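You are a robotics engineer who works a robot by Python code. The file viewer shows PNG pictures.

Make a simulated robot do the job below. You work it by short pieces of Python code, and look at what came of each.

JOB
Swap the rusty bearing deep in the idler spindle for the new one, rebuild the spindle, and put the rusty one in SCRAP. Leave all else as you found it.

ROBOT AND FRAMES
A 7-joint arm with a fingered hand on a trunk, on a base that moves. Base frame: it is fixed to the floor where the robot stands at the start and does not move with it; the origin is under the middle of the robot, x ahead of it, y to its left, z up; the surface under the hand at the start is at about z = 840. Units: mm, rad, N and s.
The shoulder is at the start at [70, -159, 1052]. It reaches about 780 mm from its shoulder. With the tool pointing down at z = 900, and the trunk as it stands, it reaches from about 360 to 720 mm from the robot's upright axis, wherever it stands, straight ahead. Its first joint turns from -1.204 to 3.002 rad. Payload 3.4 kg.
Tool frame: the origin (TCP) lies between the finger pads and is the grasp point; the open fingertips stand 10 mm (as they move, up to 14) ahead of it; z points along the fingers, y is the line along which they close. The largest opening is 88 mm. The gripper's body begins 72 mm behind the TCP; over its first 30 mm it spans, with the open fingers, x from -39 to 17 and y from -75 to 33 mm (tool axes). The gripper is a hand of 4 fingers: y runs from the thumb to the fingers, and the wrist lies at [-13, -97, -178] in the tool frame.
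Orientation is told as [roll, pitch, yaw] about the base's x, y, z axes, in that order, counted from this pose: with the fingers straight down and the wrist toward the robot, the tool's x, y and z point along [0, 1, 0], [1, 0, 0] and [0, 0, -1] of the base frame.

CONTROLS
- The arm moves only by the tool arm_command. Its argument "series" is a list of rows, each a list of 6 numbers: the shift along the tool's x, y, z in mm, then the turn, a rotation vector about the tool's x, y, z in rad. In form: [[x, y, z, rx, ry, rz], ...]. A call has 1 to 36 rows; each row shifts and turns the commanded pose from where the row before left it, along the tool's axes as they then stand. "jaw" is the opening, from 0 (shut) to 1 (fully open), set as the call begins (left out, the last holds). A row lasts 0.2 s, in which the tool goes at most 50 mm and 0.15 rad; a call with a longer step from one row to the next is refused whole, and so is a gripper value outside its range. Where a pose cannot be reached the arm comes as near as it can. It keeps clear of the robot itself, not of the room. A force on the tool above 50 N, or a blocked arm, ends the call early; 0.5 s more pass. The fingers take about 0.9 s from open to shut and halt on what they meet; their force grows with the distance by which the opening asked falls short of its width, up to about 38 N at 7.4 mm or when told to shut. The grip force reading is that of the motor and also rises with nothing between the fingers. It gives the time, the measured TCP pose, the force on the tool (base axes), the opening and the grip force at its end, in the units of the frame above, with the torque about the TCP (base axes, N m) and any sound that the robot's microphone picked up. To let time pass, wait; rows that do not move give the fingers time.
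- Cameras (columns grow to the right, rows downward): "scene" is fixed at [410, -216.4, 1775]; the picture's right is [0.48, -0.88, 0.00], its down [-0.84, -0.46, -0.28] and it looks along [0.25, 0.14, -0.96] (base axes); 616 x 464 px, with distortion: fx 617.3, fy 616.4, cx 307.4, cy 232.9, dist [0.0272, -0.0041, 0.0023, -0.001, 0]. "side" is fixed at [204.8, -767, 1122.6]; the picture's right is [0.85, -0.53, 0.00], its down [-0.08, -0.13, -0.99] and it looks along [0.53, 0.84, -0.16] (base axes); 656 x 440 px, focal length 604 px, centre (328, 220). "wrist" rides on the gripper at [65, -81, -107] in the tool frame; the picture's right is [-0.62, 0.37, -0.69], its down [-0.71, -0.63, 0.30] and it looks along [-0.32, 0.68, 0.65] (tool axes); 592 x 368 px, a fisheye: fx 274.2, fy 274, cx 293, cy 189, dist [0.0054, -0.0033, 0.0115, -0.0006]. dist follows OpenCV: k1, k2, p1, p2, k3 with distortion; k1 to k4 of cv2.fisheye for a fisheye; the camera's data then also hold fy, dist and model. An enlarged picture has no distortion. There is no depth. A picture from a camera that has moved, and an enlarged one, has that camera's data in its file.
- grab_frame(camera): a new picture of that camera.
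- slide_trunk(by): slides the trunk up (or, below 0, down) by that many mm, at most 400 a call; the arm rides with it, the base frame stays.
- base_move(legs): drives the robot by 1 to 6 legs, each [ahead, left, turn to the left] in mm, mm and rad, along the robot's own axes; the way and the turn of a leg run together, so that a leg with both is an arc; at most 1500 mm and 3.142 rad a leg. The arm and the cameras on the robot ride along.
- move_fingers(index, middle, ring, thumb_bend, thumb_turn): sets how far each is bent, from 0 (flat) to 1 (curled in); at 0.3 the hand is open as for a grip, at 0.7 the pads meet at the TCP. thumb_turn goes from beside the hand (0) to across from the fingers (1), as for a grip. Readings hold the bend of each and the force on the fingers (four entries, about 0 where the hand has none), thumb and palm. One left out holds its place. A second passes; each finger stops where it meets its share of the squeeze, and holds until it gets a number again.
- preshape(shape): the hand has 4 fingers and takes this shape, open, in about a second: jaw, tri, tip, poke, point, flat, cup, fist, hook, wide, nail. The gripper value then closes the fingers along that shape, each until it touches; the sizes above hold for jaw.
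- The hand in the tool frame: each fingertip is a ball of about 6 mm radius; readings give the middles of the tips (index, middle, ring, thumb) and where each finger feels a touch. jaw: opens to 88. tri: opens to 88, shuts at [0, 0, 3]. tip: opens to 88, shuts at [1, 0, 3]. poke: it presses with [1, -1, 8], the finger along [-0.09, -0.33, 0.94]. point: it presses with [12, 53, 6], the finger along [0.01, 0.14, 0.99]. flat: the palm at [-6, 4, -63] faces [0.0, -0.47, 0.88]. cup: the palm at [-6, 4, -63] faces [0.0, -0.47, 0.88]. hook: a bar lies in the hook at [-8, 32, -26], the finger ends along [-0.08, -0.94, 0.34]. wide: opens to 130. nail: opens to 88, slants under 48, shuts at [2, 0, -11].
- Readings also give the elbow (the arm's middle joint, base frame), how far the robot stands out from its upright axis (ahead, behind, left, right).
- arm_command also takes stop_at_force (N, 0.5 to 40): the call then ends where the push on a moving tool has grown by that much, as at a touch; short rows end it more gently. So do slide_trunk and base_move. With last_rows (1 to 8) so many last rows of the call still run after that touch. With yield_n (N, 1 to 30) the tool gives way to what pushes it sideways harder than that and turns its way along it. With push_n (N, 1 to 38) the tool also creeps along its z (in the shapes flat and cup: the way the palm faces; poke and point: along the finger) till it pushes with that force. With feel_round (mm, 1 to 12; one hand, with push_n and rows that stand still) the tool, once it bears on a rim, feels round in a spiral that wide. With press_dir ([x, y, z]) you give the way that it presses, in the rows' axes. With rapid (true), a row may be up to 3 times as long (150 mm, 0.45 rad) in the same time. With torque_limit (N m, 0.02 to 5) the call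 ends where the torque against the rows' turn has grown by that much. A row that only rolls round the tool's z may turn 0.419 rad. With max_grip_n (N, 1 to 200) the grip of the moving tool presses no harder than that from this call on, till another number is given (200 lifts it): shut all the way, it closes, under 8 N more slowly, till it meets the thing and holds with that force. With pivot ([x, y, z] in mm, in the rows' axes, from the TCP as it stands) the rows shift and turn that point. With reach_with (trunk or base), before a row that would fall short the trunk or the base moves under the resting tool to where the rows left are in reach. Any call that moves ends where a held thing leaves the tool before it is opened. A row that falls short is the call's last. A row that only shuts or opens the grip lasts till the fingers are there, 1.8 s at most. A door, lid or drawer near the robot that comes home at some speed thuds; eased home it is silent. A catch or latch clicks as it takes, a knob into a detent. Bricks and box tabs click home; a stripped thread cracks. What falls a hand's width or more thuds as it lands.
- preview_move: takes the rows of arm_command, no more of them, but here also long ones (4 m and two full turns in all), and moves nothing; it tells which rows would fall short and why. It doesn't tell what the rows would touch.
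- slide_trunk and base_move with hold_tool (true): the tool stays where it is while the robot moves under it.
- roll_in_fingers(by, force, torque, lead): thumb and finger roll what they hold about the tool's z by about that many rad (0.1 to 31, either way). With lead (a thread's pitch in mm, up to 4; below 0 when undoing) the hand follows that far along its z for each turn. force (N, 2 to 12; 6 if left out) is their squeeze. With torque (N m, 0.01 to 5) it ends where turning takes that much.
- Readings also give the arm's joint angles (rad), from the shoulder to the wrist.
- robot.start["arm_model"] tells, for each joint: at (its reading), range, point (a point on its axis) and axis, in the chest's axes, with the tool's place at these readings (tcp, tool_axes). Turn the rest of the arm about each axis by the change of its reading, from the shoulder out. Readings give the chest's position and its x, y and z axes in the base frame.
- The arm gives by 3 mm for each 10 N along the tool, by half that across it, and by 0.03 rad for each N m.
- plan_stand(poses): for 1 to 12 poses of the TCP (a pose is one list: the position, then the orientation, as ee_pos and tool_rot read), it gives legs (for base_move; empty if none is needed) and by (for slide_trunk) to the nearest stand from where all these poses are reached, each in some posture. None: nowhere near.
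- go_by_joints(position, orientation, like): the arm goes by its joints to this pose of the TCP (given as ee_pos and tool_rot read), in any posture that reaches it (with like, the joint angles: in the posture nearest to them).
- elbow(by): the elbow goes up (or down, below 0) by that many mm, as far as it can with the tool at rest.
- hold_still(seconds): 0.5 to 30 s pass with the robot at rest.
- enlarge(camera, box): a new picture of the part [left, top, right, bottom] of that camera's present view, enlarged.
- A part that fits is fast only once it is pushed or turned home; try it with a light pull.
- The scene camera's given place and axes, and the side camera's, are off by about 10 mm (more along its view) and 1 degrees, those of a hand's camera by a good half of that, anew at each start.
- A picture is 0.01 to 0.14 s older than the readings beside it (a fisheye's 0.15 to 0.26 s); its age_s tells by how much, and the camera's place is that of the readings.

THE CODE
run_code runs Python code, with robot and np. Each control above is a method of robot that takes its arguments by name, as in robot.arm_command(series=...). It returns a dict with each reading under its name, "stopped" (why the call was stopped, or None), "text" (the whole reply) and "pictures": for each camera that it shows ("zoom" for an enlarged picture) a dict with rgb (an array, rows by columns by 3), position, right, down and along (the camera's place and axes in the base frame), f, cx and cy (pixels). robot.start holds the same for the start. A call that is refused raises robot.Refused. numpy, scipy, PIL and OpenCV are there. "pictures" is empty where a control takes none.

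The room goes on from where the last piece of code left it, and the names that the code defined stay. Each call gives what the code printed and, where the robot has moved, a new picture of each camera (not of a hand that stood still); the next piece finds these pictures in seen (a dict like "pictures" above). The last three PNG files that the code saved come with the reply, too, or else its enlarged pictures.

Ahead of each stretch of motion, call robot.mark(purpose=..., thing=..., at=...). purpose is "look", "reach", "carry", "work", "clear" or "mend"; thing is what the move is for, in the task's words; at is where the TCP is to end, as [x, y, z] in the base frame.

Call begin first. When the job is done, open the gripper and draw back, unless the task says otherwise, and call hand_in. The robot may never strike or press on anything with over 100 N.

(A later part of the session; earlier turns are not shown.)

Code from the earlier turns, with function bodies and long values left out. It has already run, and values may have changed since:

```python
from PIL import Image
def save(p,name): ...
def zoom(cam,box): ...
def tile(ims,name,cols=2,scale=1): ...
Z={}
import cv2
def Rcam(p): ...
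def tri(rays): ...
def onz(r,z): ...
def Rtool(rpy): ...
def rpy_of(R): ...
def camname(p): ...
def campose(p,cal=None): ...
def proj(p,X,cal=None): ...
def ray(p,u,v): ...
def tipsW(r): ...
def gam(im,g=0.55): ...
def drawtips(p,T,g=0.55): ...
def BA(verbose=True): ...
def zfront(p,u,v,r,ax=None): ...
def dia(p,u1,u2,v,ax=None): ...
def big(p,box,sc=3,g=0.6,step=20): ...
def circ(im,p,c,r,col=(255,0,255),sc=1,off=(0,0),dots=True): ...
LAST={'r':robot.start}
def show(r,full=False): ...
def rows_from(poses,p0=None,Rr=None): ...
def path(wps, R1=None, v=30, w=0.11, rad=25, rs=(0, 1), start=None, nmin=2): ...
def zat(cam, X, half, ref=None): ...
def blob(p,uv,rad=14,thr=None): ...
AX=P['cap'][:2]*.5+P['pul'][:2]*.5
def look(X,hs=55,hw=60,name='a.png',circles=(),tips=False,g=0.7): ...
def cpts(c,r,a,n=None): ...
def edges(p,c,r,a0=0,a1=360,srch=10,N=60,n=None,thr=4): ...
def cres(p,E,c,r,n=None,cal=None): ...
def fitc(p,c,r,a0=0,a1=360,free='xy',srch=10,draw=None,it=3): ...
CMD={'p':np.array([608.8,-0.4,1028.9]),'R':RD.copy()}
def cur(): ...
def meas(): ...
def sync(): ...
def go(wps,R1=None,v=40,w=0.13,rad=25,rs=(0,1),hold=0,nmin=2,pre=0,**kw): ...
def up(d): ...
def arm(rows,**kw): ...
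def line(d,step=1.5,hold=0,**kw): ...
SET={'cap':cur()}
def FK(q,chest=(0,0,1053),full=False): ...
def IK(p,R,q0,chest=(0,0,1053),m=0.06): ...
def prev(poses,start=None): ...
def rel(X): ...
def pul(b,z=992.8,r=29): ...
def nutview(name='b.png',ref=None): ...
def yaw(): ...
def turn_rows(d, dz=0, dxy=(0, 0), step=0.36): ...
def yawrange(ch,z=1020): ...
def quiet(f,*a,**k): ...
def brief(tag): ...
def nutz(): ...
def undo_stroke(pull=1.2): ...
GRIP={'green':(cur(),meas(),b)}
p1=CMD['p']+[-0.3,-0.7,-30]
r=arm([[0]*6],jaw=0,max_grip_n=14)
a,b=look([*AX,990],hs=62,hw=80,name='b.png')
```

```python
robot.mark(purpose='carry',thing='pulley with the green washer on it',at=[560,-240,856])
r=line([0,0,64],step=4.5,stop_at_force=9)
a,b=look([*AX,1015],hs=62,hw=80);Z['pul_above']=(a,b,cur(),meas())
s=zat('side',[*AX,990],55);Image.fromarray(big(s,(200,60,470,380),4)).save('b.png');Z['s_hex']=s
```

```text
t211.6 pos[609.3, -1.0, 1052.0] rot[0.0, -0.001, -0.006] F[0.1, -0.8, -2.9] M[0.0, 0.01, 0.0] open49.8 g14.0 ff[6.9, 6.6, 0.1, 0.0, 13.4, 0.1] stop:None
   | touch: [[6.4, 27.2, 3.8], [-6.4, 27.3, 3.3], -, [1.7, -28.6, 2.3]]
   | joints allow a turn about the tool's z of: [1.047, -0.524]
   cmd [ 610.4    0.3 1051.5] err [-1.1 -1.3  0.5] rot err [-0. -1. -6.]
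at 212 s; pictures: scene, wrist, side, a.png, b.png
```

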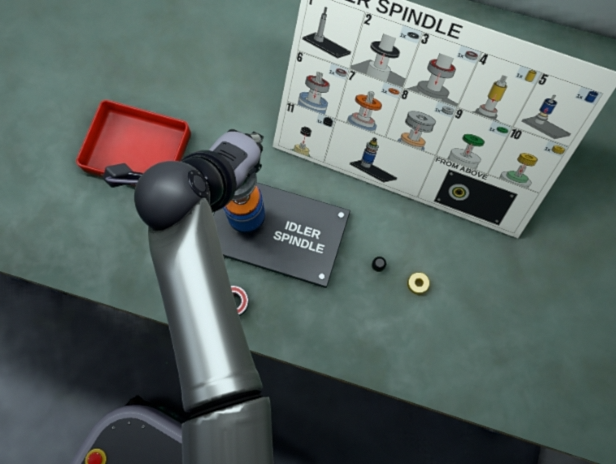

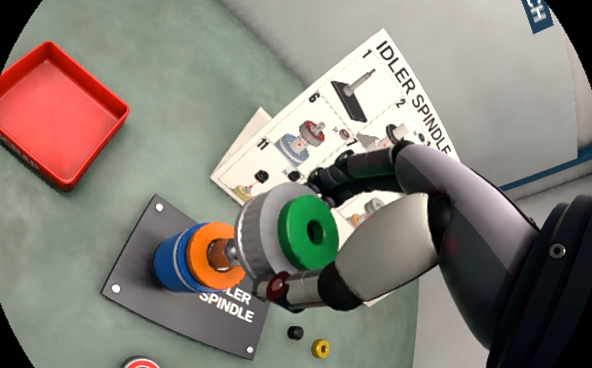

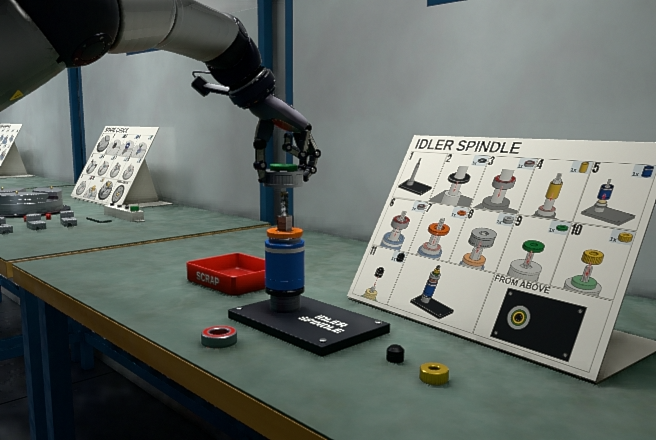

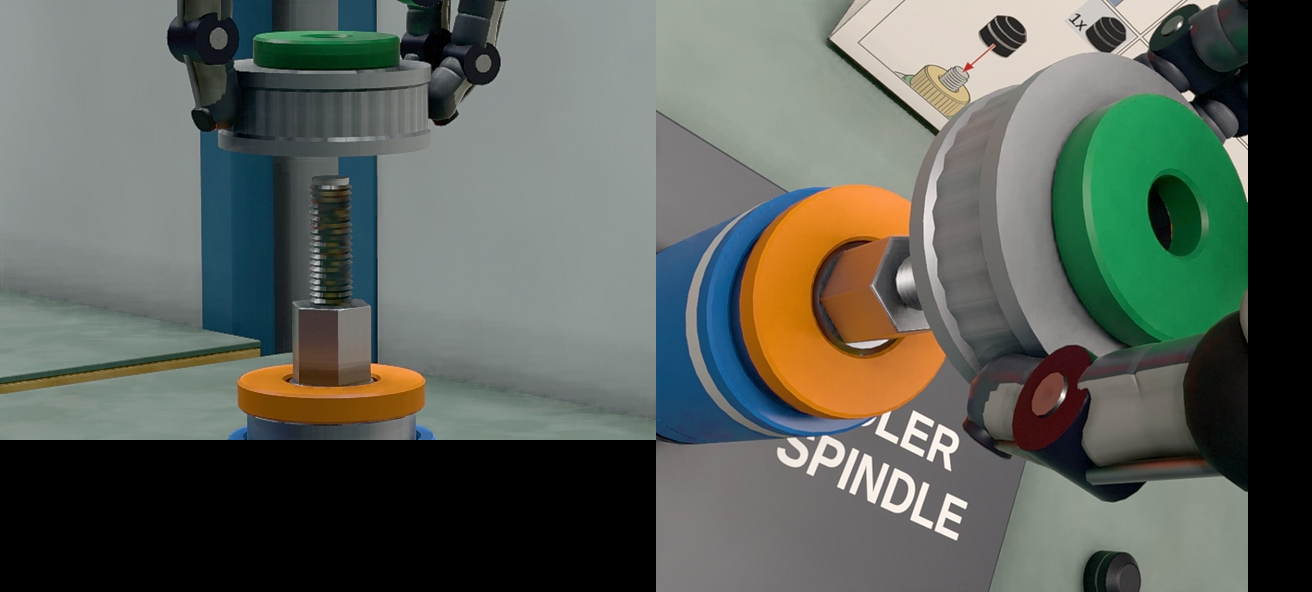

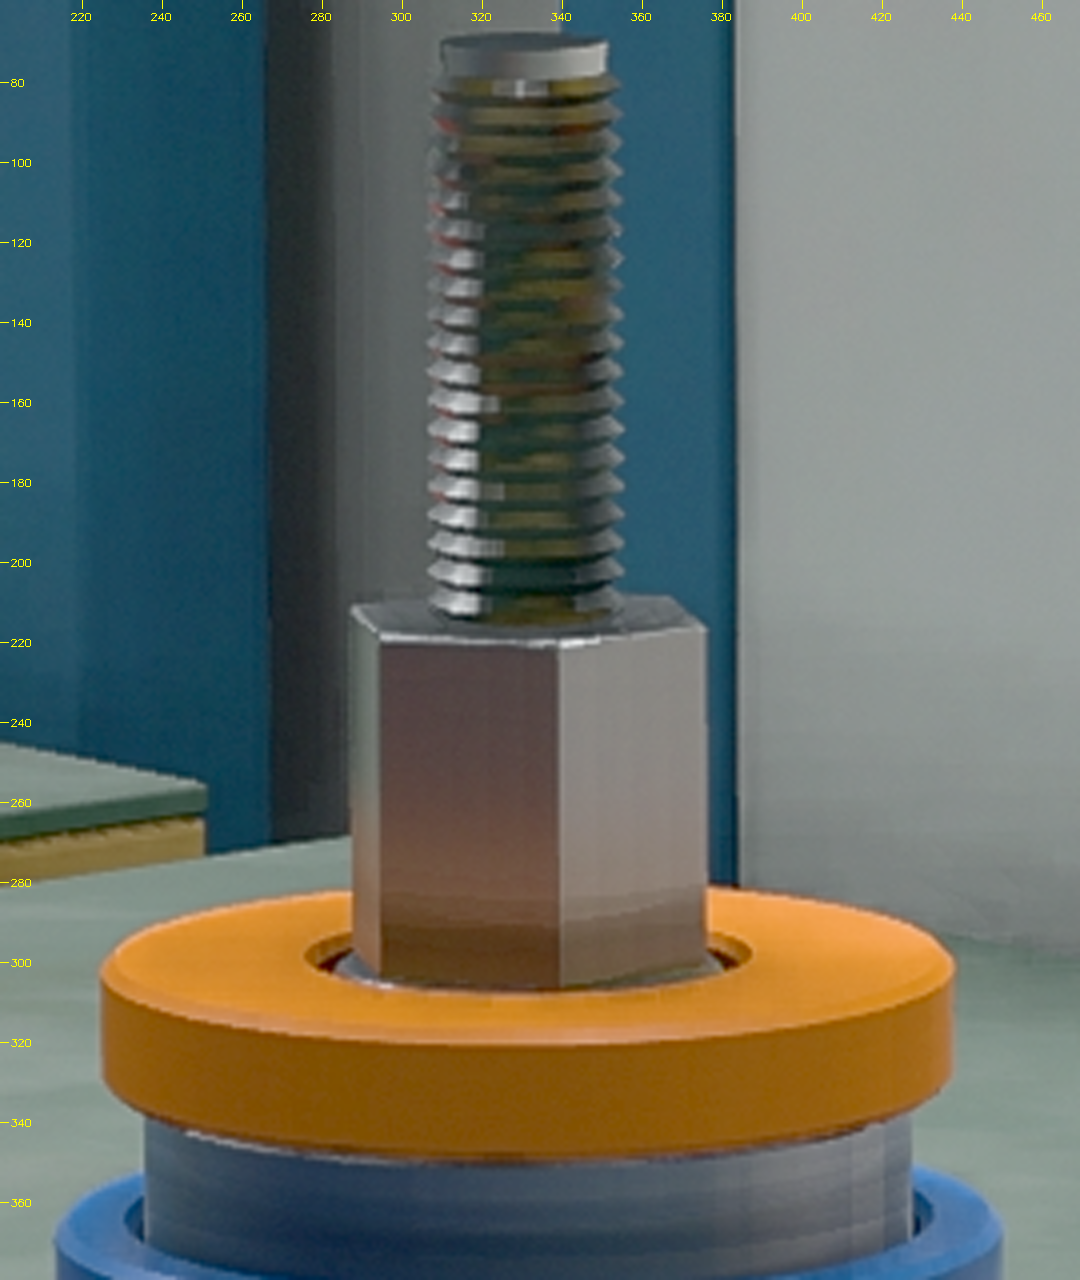

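```python
RP2=Rtool([0,0,-0.2])
r=go([[608,-5,1070],[585,-140,1040],[560,-240,930],[560,-240,863]],RP2,v=32,rad=[12,70,50])
r=line([0,0,-12],step=1.2,stop_at_force=3)
SET['pulley']=cur()
a,b=look([560,-240,855],hs=70,hw=80);Z['pul_set']=(a,b,meas())
```

```text
t215.2 pos[559.8, -242.2, 862.2] rot[0.0, -0.003, -0.2] F[0.0, -0.5, -0.8] M[0.0, -0.01, -0.01] open49.7 g14.0 ff[6.9, 6.5, 0.1, 0.1, 13.3, 0.1] stop:None
   | touch: [[7.2, 27.1, 2.9], [-5.7, 27.6, 3.0], -, [1.1, -28.5, 3.0]]
   | joints allow a turn about the tool's z of: [2.443, -0.524]
   cmd [ 560. -240.  863.] err [-0.2 -2.2 -0.8] rot err [-0.6 -2.9  0. ]
t217.7 pos[558.7, -240.8, 855.7] rot[0.0, -0.003, -0.2] F[0.4, 0.1, 0.0] M[-0.02, -0.01, -0.02] open49.5 g13.9 ff[7.0, 6.6, 0.1, 0.0, 13.5, 0.1] stop:stopped in row 10: the force on the tool changed by as much as was asked; the commanded pose now lies on the row's line, as far along as the tool got
   | touch: [[7.0, 27.0, 2.4], [-5.8, 26.9, 2.6], -, [1.3, -29.1, 3.4]]
   | joints allow a turn about the tool's z of: [2.443, -0.524]
   | stopped in row 10: the force on the tool changed by as much as was asked; the commanded pose now lies on the row's line, as far along as the tool got
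   cmd (on line) [ 560.  -240.   855.7] off 1.5
at 218 s; pictures: scene, wrist, side, a.png
```

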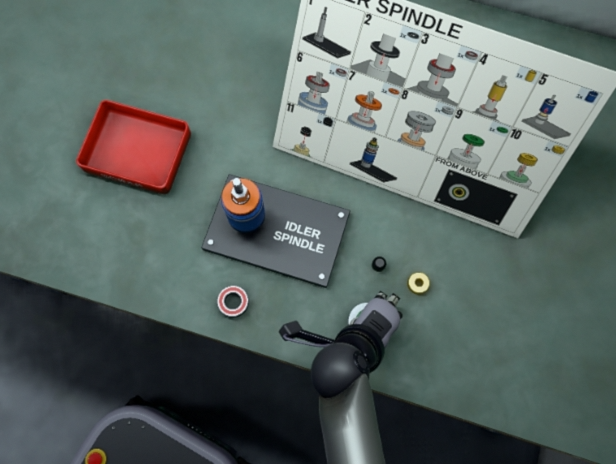

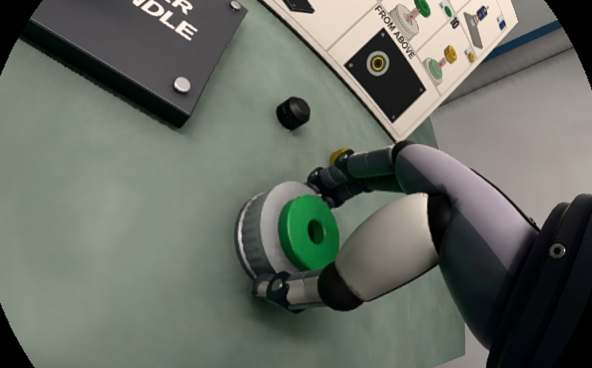

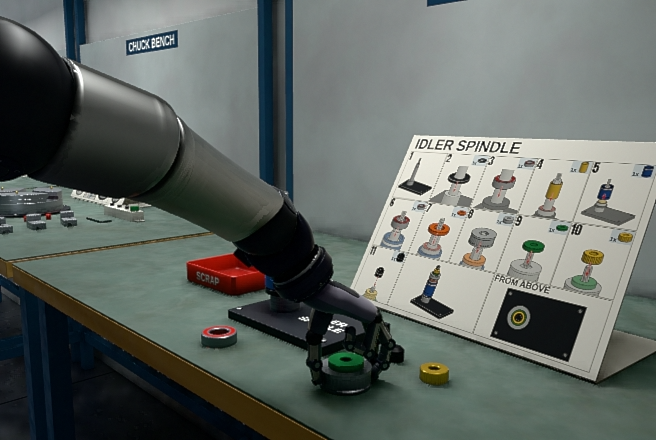

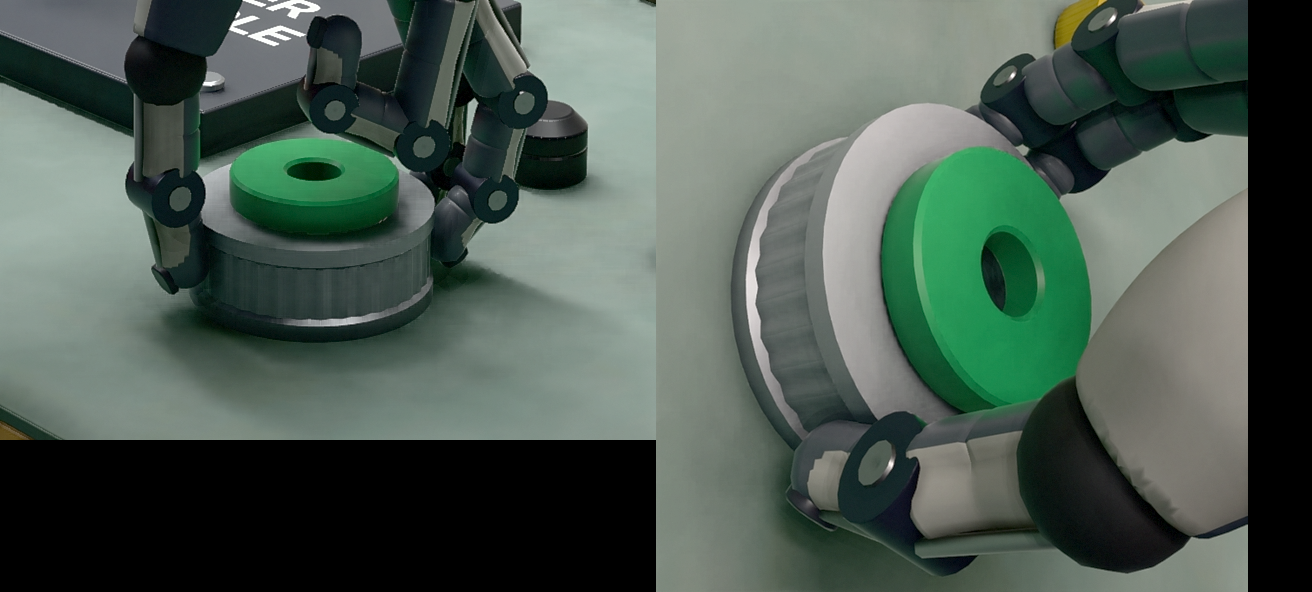

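```python
q=np.array(LAST['r']['joint angles'])
def simpath(poses,q0):
    out=[]
    for p,R in poses:
        q0,e=IK(p,R,q0);out.append((q0,e))
    return out
for th in(0.6,1.05):
  for ps in(0,-0.4,-0.8):
    R=Rtool([th,0,ps]);st=(np.array([560,-240,900.]),CMD['R'])
    P1=path([[560,-150,1000],[609,0,940]],R,start=st,v=60,w=.3)
    q1,e1=simpath(P1,q)[-1];pts=FK(q1,full=True)[2]
    q2,e2=simpath(path([[609,0,1090]],R,start=P1[-1],v=60),q1)[-1]
    q3,e3=simpath(path([[505,140,1000],[505,140,892]],R,start=(np.array([609,0,1090.]),R),v=60),q2)[-1];p3=FK(q3,full=True)[2]
    print(th,ps,'at',q1,round(e1,1),'elbow',pts[3],'\n    up',q2,round(e2,1),'park',q3,round(e3,1),p3[3])
```

```text
0.6 0 at [ 2.01  0.61  1.04  1.57  1.67  0.49 -1.94] 0.0 elbow [ 295.68 -299.02 1142.96] 
    up [ 2.16  0.57  1.24  1.37  1.95  0.83 -2.16] 0.0 park [ 1.98  0.34  1.06  1.86  0.92  0.65 -0.93] 0.0 [ 324.72 -226.69 1149.28]
0.6 -0.4 at [ 2.07  0.54  1.    1.71  1.13  0.74 -1.06] 0.0 elbow [ 297.4  -282.1  1161.67] 
    up [ 2.26  0.53  1.18  1.52  1.56  0.95 -1.46] 0.0 park [ 2.05  0.16  1.04  1.88  0.94  1.   -0.49] 0.0 [ 324.64 -179.15 1169.59]
0.6 -0.8 at [ 2.1   0.38  0.99  1.7   1.11  1.07 -0.63] 0.0 elbow [ 308.89 -238.73 1176.81] 
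    up [ 2.29  0.38  1.16  1.51  1.43  1.22 -0.99] 0.0 park [ 2.09 -0.05  1.04  1.75  1.17  1.27 -0.22] 0.0 [ 318.07 -118.77 1178.71]
1.05 0 at [ 1.69  0.79  1.29  1.58  2.04  0.23 -2.31] 0.0 elbow [ 284.58 -338.22 1071.63] 
    up [ 1.97  0.76  1.35  1.5   2.11  0.51 -2.18] 0.0 park [ 1.43  0.61  1.46  1.92  0.41  0.53 -0.79] 0.0 [ 312.32 -294.43 1015.  ]
1.05 -0.4 at [ 1.69  0.8   1.31  1.84  0.49  0.58 -0.62] 0.0 elbow [ 282.95 -340.07 1072.41] 
    up [ 2.05  0.77  1.32  1.77  1.11  0.66 -0.99] 0.0 park [ 1.62  0.43  1.24  2.03  0.22  1.08 -0.2 ] 0.0 [ 335.21 -249.82 1057.33]
1.05 -0.8 at [ 1.85  0.6   1.14  1.91  0.43  1.09 -0.16] 0.0 elbow [ 308.48 -295.4  1108.81] 
    up [ 2.12  0.62  1.29  1.84  0.87  1.1  -0.47] 0.0 park [1.81 0.1  1.1  1.95 0.5  1.5  0.18] 0.0 [ 345.58 -161.19 1106.35]
at 218 s; pictures: none, as the robot has not moved
```

```python
robot.mark(purpose='clear',thing='pulley with the green washer on it',at=[560,-240,900])
r=arm([[0]*6],jaw=0.9)
RH=Rtool([1.05,0,-0.7]);GH=np.array([609.3,-0.2,941.5])
robot.mark(purpose='reach',thing='blue housing',at=list(GH))
pre=GH-62*RH[:,2]
ps=path([[560,-240,915],pre-50*RH[:,2]*[1,1,.3],pre],RH,v=35,w=.13,rad=[35,45],rs=(.12,.92))
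print(robot.preview_move(series=rows_from(ps))['text'],len(ps))
r=arm(rows_from(ps))
r=show(robot.preshape(shape='jaw'));print(r['joint angles'],r['fingertips'])
a,b=look([*AX,950],hs=75,hw=80);x,e,n=fitc(b,[609.5,-.5,971],25.2,free='xyz',srch=20);print(x,e,n,rel(x[:3]))
```

```text
t219.0 pos[558.8, -240.8, 855.7] rot[0.0, -0.005, -0.2] F[0.7, -0.7, -0.2] M[-0.01, 0.01, 0.03] open79.5 g0.0 ff[0.0, 0.0, 0.0, 0.1, 0.0, 0.0] stop:None
   | mean force: [-0.07, 0.21, -0.01]
   | joints allow a turn about the tool's z of: [2.443, -0.524]
   cmd [ 560.  -240.   855.7] err [-1.2 -0.8  0. ] rot err [-1.  -4.9  0. ]
every row is in reach
fingertips at the last pose, as now bent (base frame): [[612.0, -66.0, 977.0], [608.0, -71.0, 963.0], [536.0, -77.0, 976.0], [540.0, -11.0, 970.0]] 16
t222.6 pos[574.1, -43.6, 970.0] rot[1.057, 0.002, -0.703] F[-0.1, -0.3, 1.0] M[-0.03, 0.03, 0.01] open79.5 g0.1 ff[0.1, 0.0, 0.0, 0.0, 0.1, 0.0] stop:None
   | joints allow a turn about the tool's z of: [5.411, -6.283]
   cmd [574.65 -41.33 972.35] err [-0.55 -2.27 -2.35] rot err [ 6.6 -3.  -3. ]
t223.5 pos[573.9, -43.7, 970.1] rot[1.057, 0.0, -0.703] F[-0.1, 0.3, 0.3] M[0.03, -0.01, -0.02] open83.2 g0.0 ff[0.0, 0.0, 0.0, 0.0, 0.1, 0.1] stop:None
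[2.004, 0.848, 1.077, 2.117, 0.468, 0.963, -0.262] [[6.0, 49.0, 1.6], [-9.5, 50.3, 4.0], [-22.9, 44.5, 0.8], [0.4, -49.7, 1.0]]
[605.53  -0.66 974.21  25.2 ] 0.48 58 [29.77 -3.69 44.38]
at 224 s; pictures: scene, wrist, side, a.png
```

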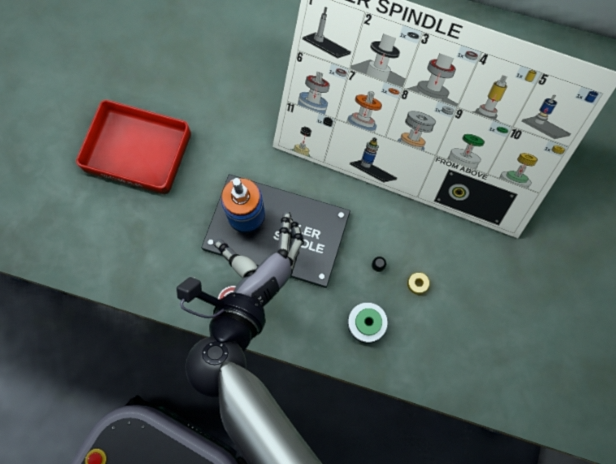

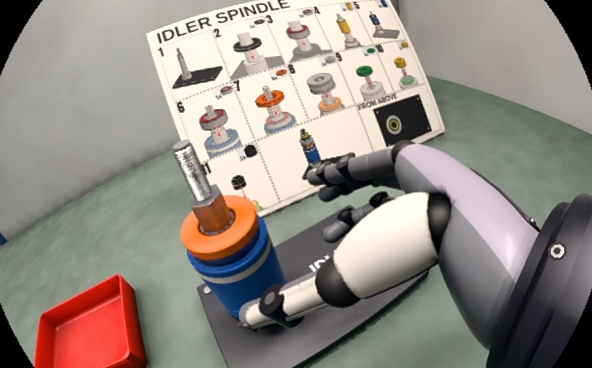

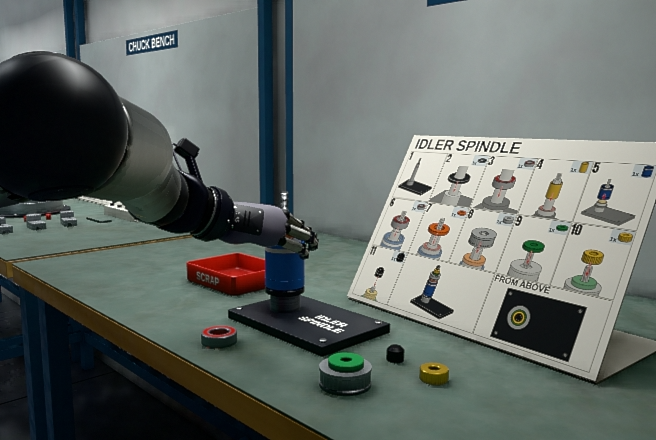

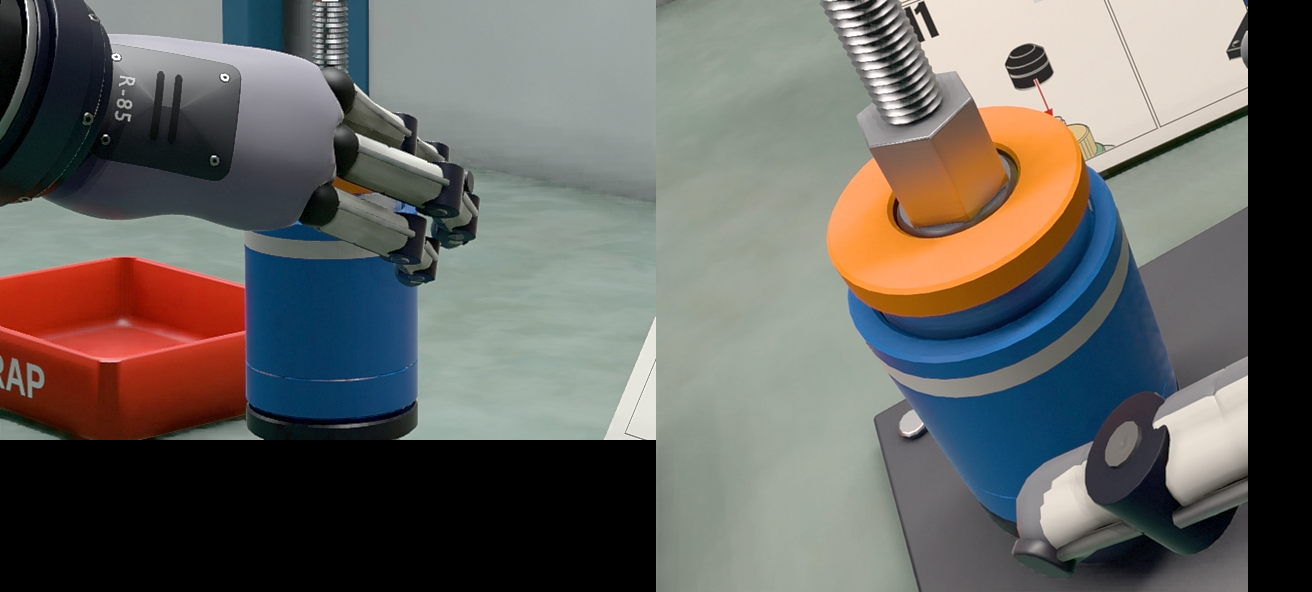

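```python
im=b['rgb'].copy()
x,e,n=fitc(b,[609,-1,970.3],26,a0=-70,a1=110,free='xy',srch=14,draw=im);print('far rim',x,e,n)
x2,e,n=fitc(b,[609,-1,963.7],26,a0=130,a1=270,free='xy',srch=10,draw=im);print('near lower rim',x2,e,n)
for z,rr in((970.3,26),(963.7,26),(954.3,29),(1025.6,5),(902,29)): circ(im,b,[*x[:2],z],rr,(255,255,0))
Image.fromarray(cv2.resize(im,None,fx=2,fy=2,interpolation=cv2.INTER_CUBIC)).save('a.png')
c=zat('scene',[560,-240,865],52);d=zat('side',[560,-240,855],55);tile([c['rgb'],d['rgb']],'b.png');Z['c_pul']=c;Z['s_pul']=d
print(fitc(c,[559,-241,862],29,free='xy',srch=20),fitc(c,[559,-241,869.3],20,free='xy',srch=12))
```

```text
far rim [610.59   0.63 970.3   26.  ] 0.56 49
near lower rim [610.49   0.46 963.7   26.  ] 0.14 59
(array([ 555.44, -238.38,  862.  ,   29.  ]), 0.15, 60) (array([ 555.37, -239.26,  869.3 ,   20.  ]), 0.37, 53)
at 224 s; pictures: a.png, b.png
```

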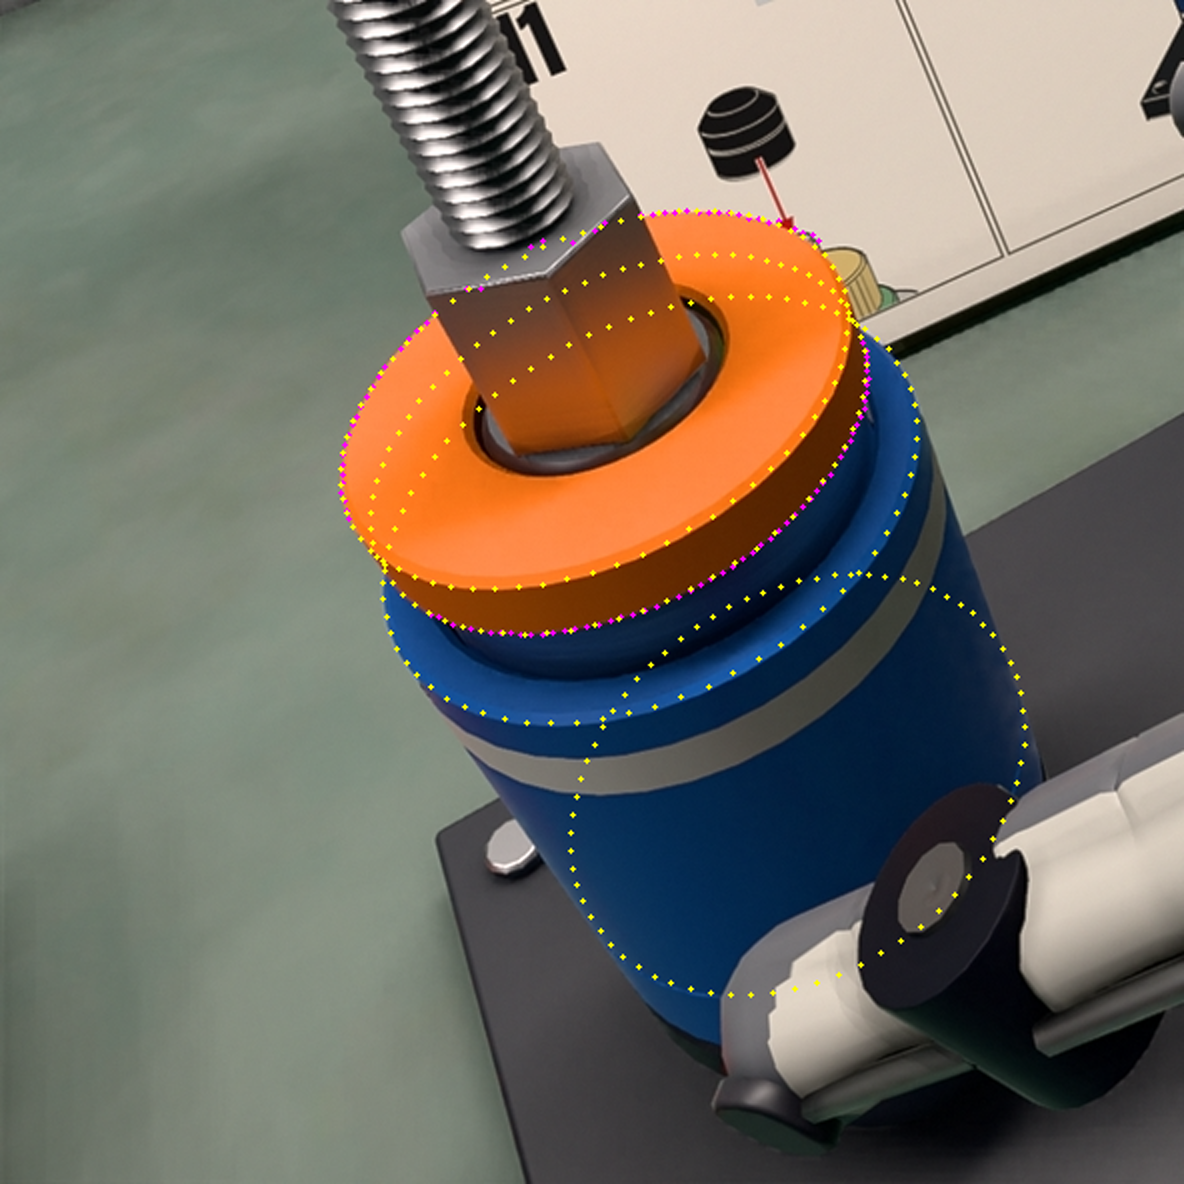

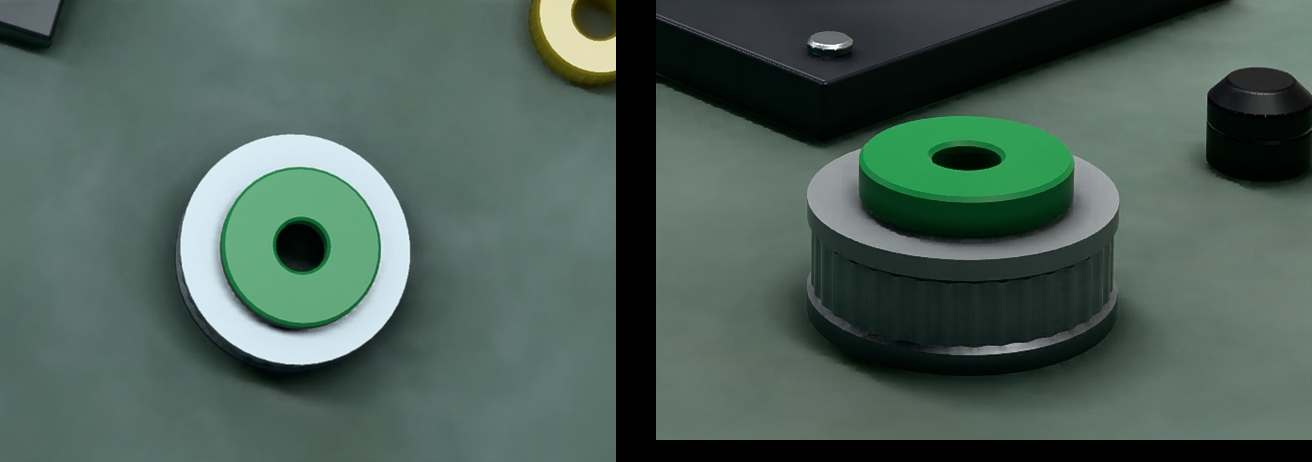

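```python
def tocmd(pm): return np.array(pm,float)+CMD['p']-meas()[0]
r=go([tocmd([610.1,0.8,941.5])],v=16,jaw=1.0)
a,b=look([*AX,950],hs=75,hw=80,name='b.png')
def orange(b,c=(610,0),dz=0):
    x,e,n=fitc(b,[*c,970.3+dz],26,a0=-70,a1=110,free='xy',srch=16);x2,e2,n2=fitc(b,[*x[:2],963.7+dz],26,a0=130,a1=270,free='xy',srch=10)
    print('   orange',x,e,n,x2,e2,n2,'vs TCP',x[:3]-meas()[0]);return x
x=orange(b)
```

```text
t225.2 pos[611.6, 1.9, 943.6] rot[1.057, 0.002, -0.703] F[1.3, -0.3, -0.4] M[0.02, -0.03, -0.01] open83.2 g0.0 ff[0.1, 0.0, 0.1, 0.0, 0.1, 0.0] stop:None
   | joints allow a turn about the tool's z of: [5.411, -5.585]
   cmd [610.85   3.17 943.75] err [ 0.75 -1.27 -0.15] rot err [ 6.6 -3.  -3. ]
   orange [611.61  -0.85 970.3   26.  ] 0.32 45 [611.25  -1.12 963.7   26.  ] 0.17 56 vs TCP [ 0.01 -2.75 26.7 ]
at 225 s; pictures: scene, wrist, side, b.png
```

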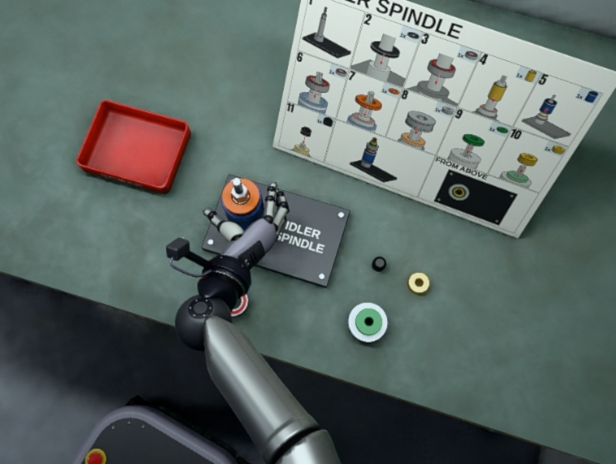

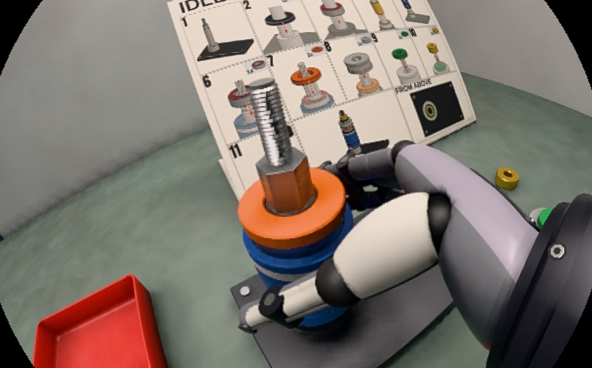

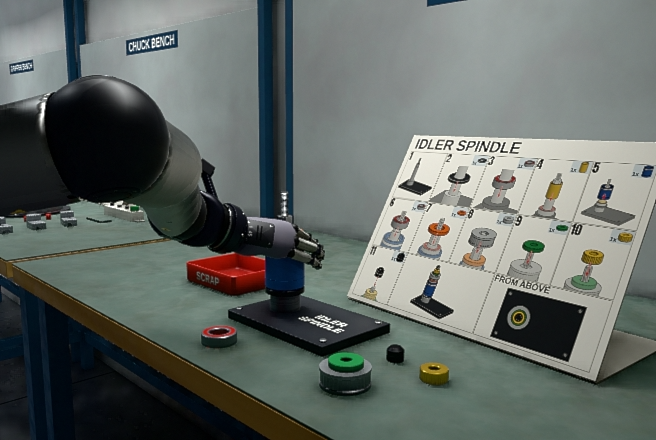

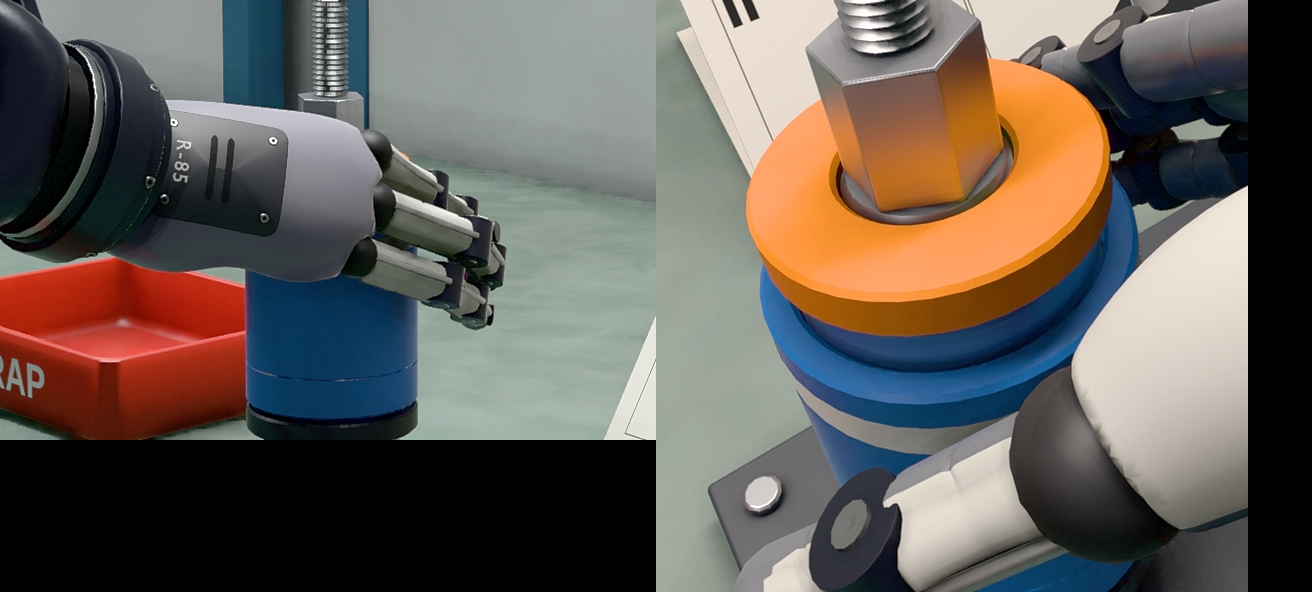

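```python
d=CMD['R'].T@np.array([-0.4,-2.0,-1.2])
r=arm([[*map(float,d),0,0,0]]+[[0]*6]*6,jaw=0,max_grip_n=22);print(r['fingertips'])
a,b=look([*AX,950],hs=75,hw=80,name='b.png');x=orange(b);GRIP['housing']=(cur(),meas(),a,b)
```

```text
t227.1 pos[611.2, 1.1, 941.2] rot[1.055, -0.001, -0.702] F[-0.2, 0.1, 0.4] M[-0.04, 0.0, 0.02] open49.8 g22.1 ff[10.3, 4.8, 3.2, 0.0, 18.7, 0.0] stop:None
   | mean force: [0.07, 0.04, -0.25]
   | touch: [[4.9, 28.3, 2.3], [-8.8, 29.4, 3.7], [-21.8, 28.3, 1.4], [-0.1, -27.6, 1.5]]
   | joints allow a turn about the tool's z of: [5.411, -6.283]
   cmd [610.45   1.17 942.55] err [ 0.75 -0.07 -1.35] rot err [ 3.2 -4.  -2. ]
[[4.6, 30.8, 3.6], [-8.8, 32.3, 3.5], [-23.5, 31.0, 0.8], [-0.1, -31.3, 2.7]]
   orange [610.08  -0.63 970.3   26.  ] 0.32 46 [609.92  -0.82 963.7   26.  ] 0.21 56 vs TCP [-1.12 -1.73 29.1 ]
at 227 s; pictures: scene, wrist, side, b.png
```

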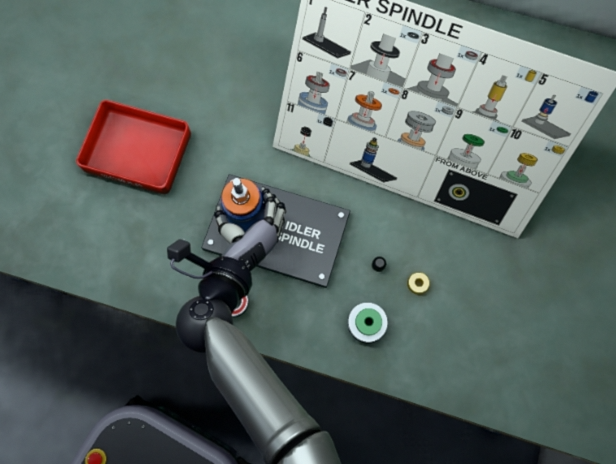

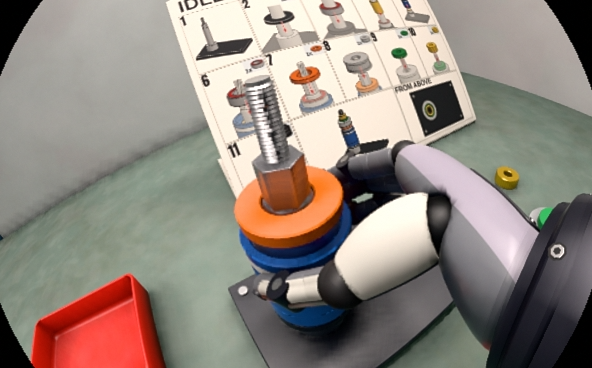

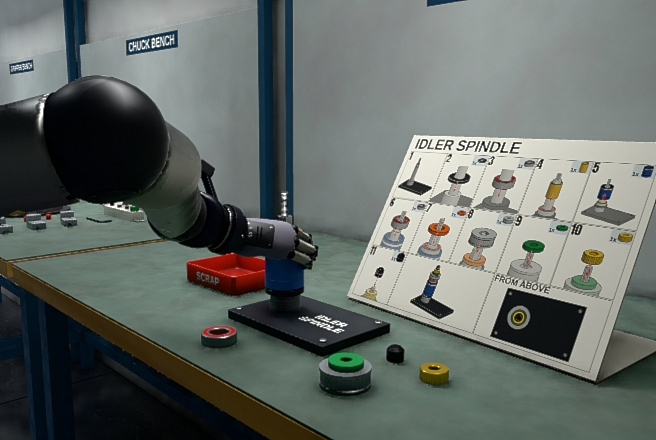

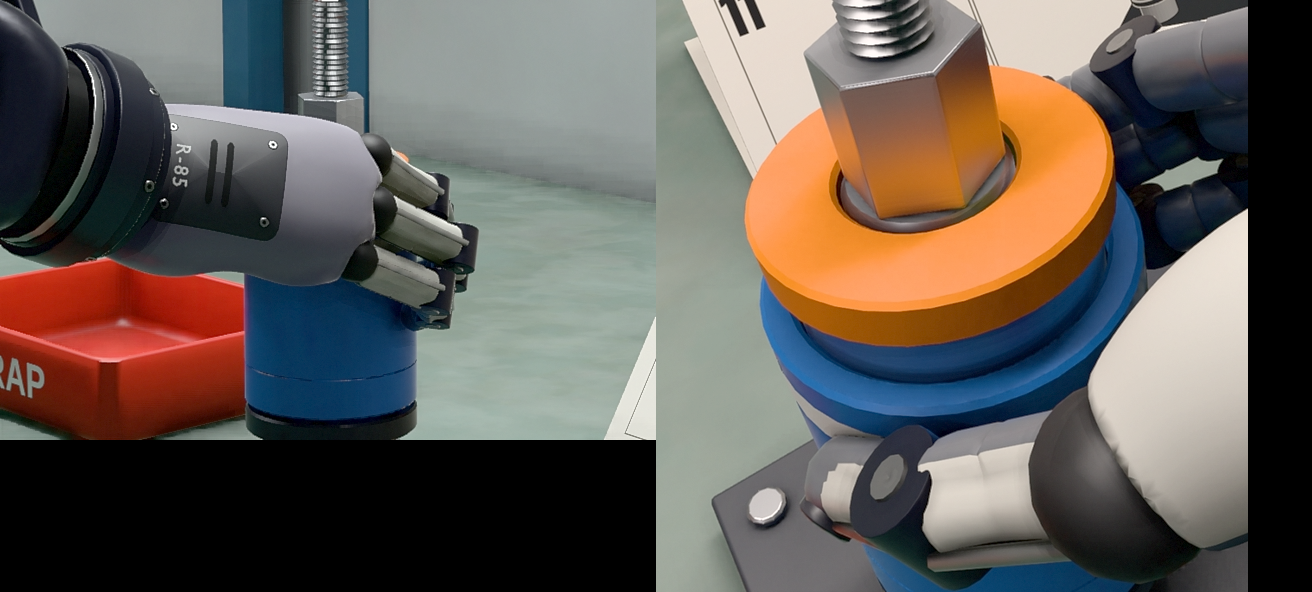

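```python
robot.mark(purpose='carry',thing='blue housing with upper bearing and orange washer',at=[505,140,893])
r=line([0,0,40],step=3,stop_at_force=14)
a,b=look([*AX,950],hs=75,hw=80,name='b.png')
s=zat('side',[*AX,910],55);Image.fromarray(gam(s['rgb'],.7)).save('a.png')
```

```text
t230.3 pos[610.9, -0.5, 980.8] rot[1.055, 0.001, -0.702] F[-0.1, 0.2, -4.2] M[0.0, 0.0, 0.03] open44.9 g22.0 ff[11.5, 6.3, 3.8, 0.1, 21.8, 0.0] stop:None
   | touch: [[2.9, 27.6, 1.9], [-10.3, 28.8, 3.1], [-23.0, 28.4, 1.2], [-2.1, -29.1, 2.1]]
   | joints allow a turn about the tool's z of: [5.411, -6.283]
   cmd [610.45   1.17 982.55] err [ 0.45 -1.67 -1.75] rot err [ 4.5 -2.5 -2. ]
at 230 s; pictures: scene, wrist, side, b.png, a.png
```

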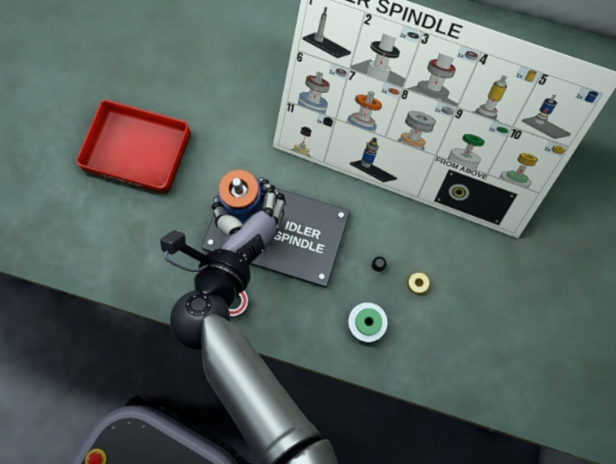

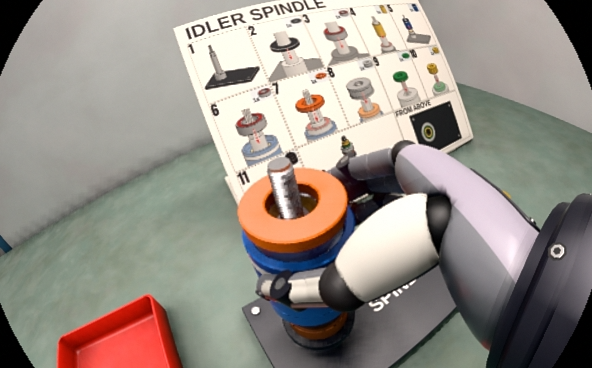

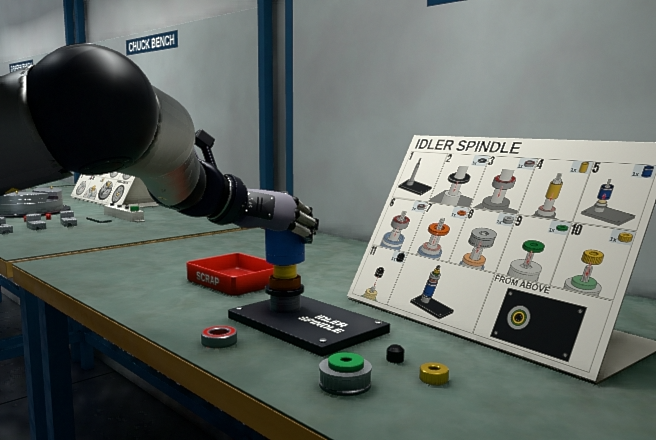

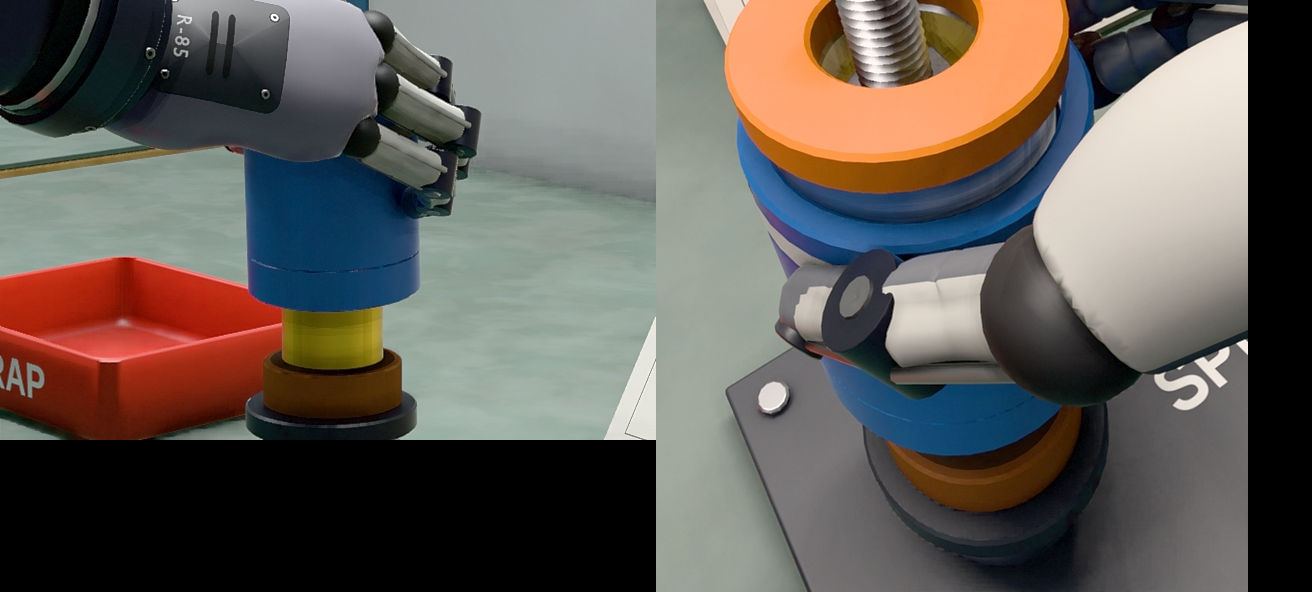

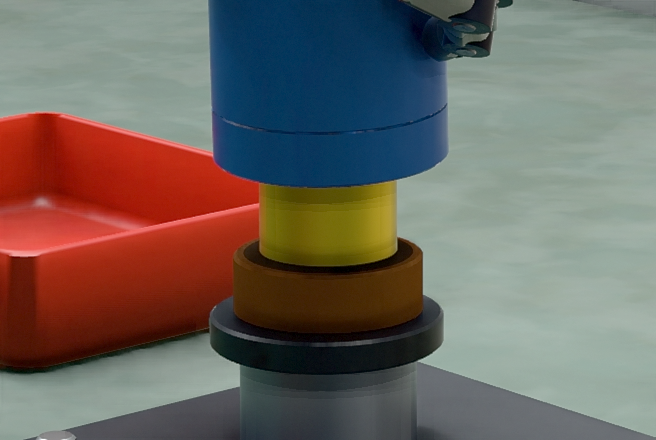

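```python
r=line([0,0,108],step=5,stop_at_force=8)
a,b=look([*AX,1040],hs=75,hw=90,name='b.png');Z['h_above']=(a,b,cur(),meas())
s=zat('side',[*AX,935],70);Image.fromarray(big(s,(200,20,460,440),3)).save('a.png');Z['s_sl']=s
w=zat('wrist',CMD['p']+[0,0,25],75);Z['h_above_w']=w;Image.fromarray(w['rgb']).save('c.png')
```

```text
t235.1 pos[610.0, -0.1, 1089.3] rot[1.057, -0.001, -0.702] F[-0.3, 0.4, -3.8] M[0.01, 0.0, -0.01] open44.8 g21.9 ff[11.7, 6.2, 3.8, 0.0, 21.6, 0.0] stop:None
   | touch: [[4.0, 27.8, 1.9], [-10.2, 27.7, 2.7], [-22.9, 26.7, 0.8], [-0.3, -29.2, 1.7]]
   | joints allow a turn about the tool's z of: [5.236, -4.189]
   cmd [ 610.45    1.17 1090.55] err [-0.45 -1.27 -1.25] rot err [ 4.7 -5.3 -2. ]
at 235 s; pictures: scene, wrist, side, b.png, a.png, c.png
```

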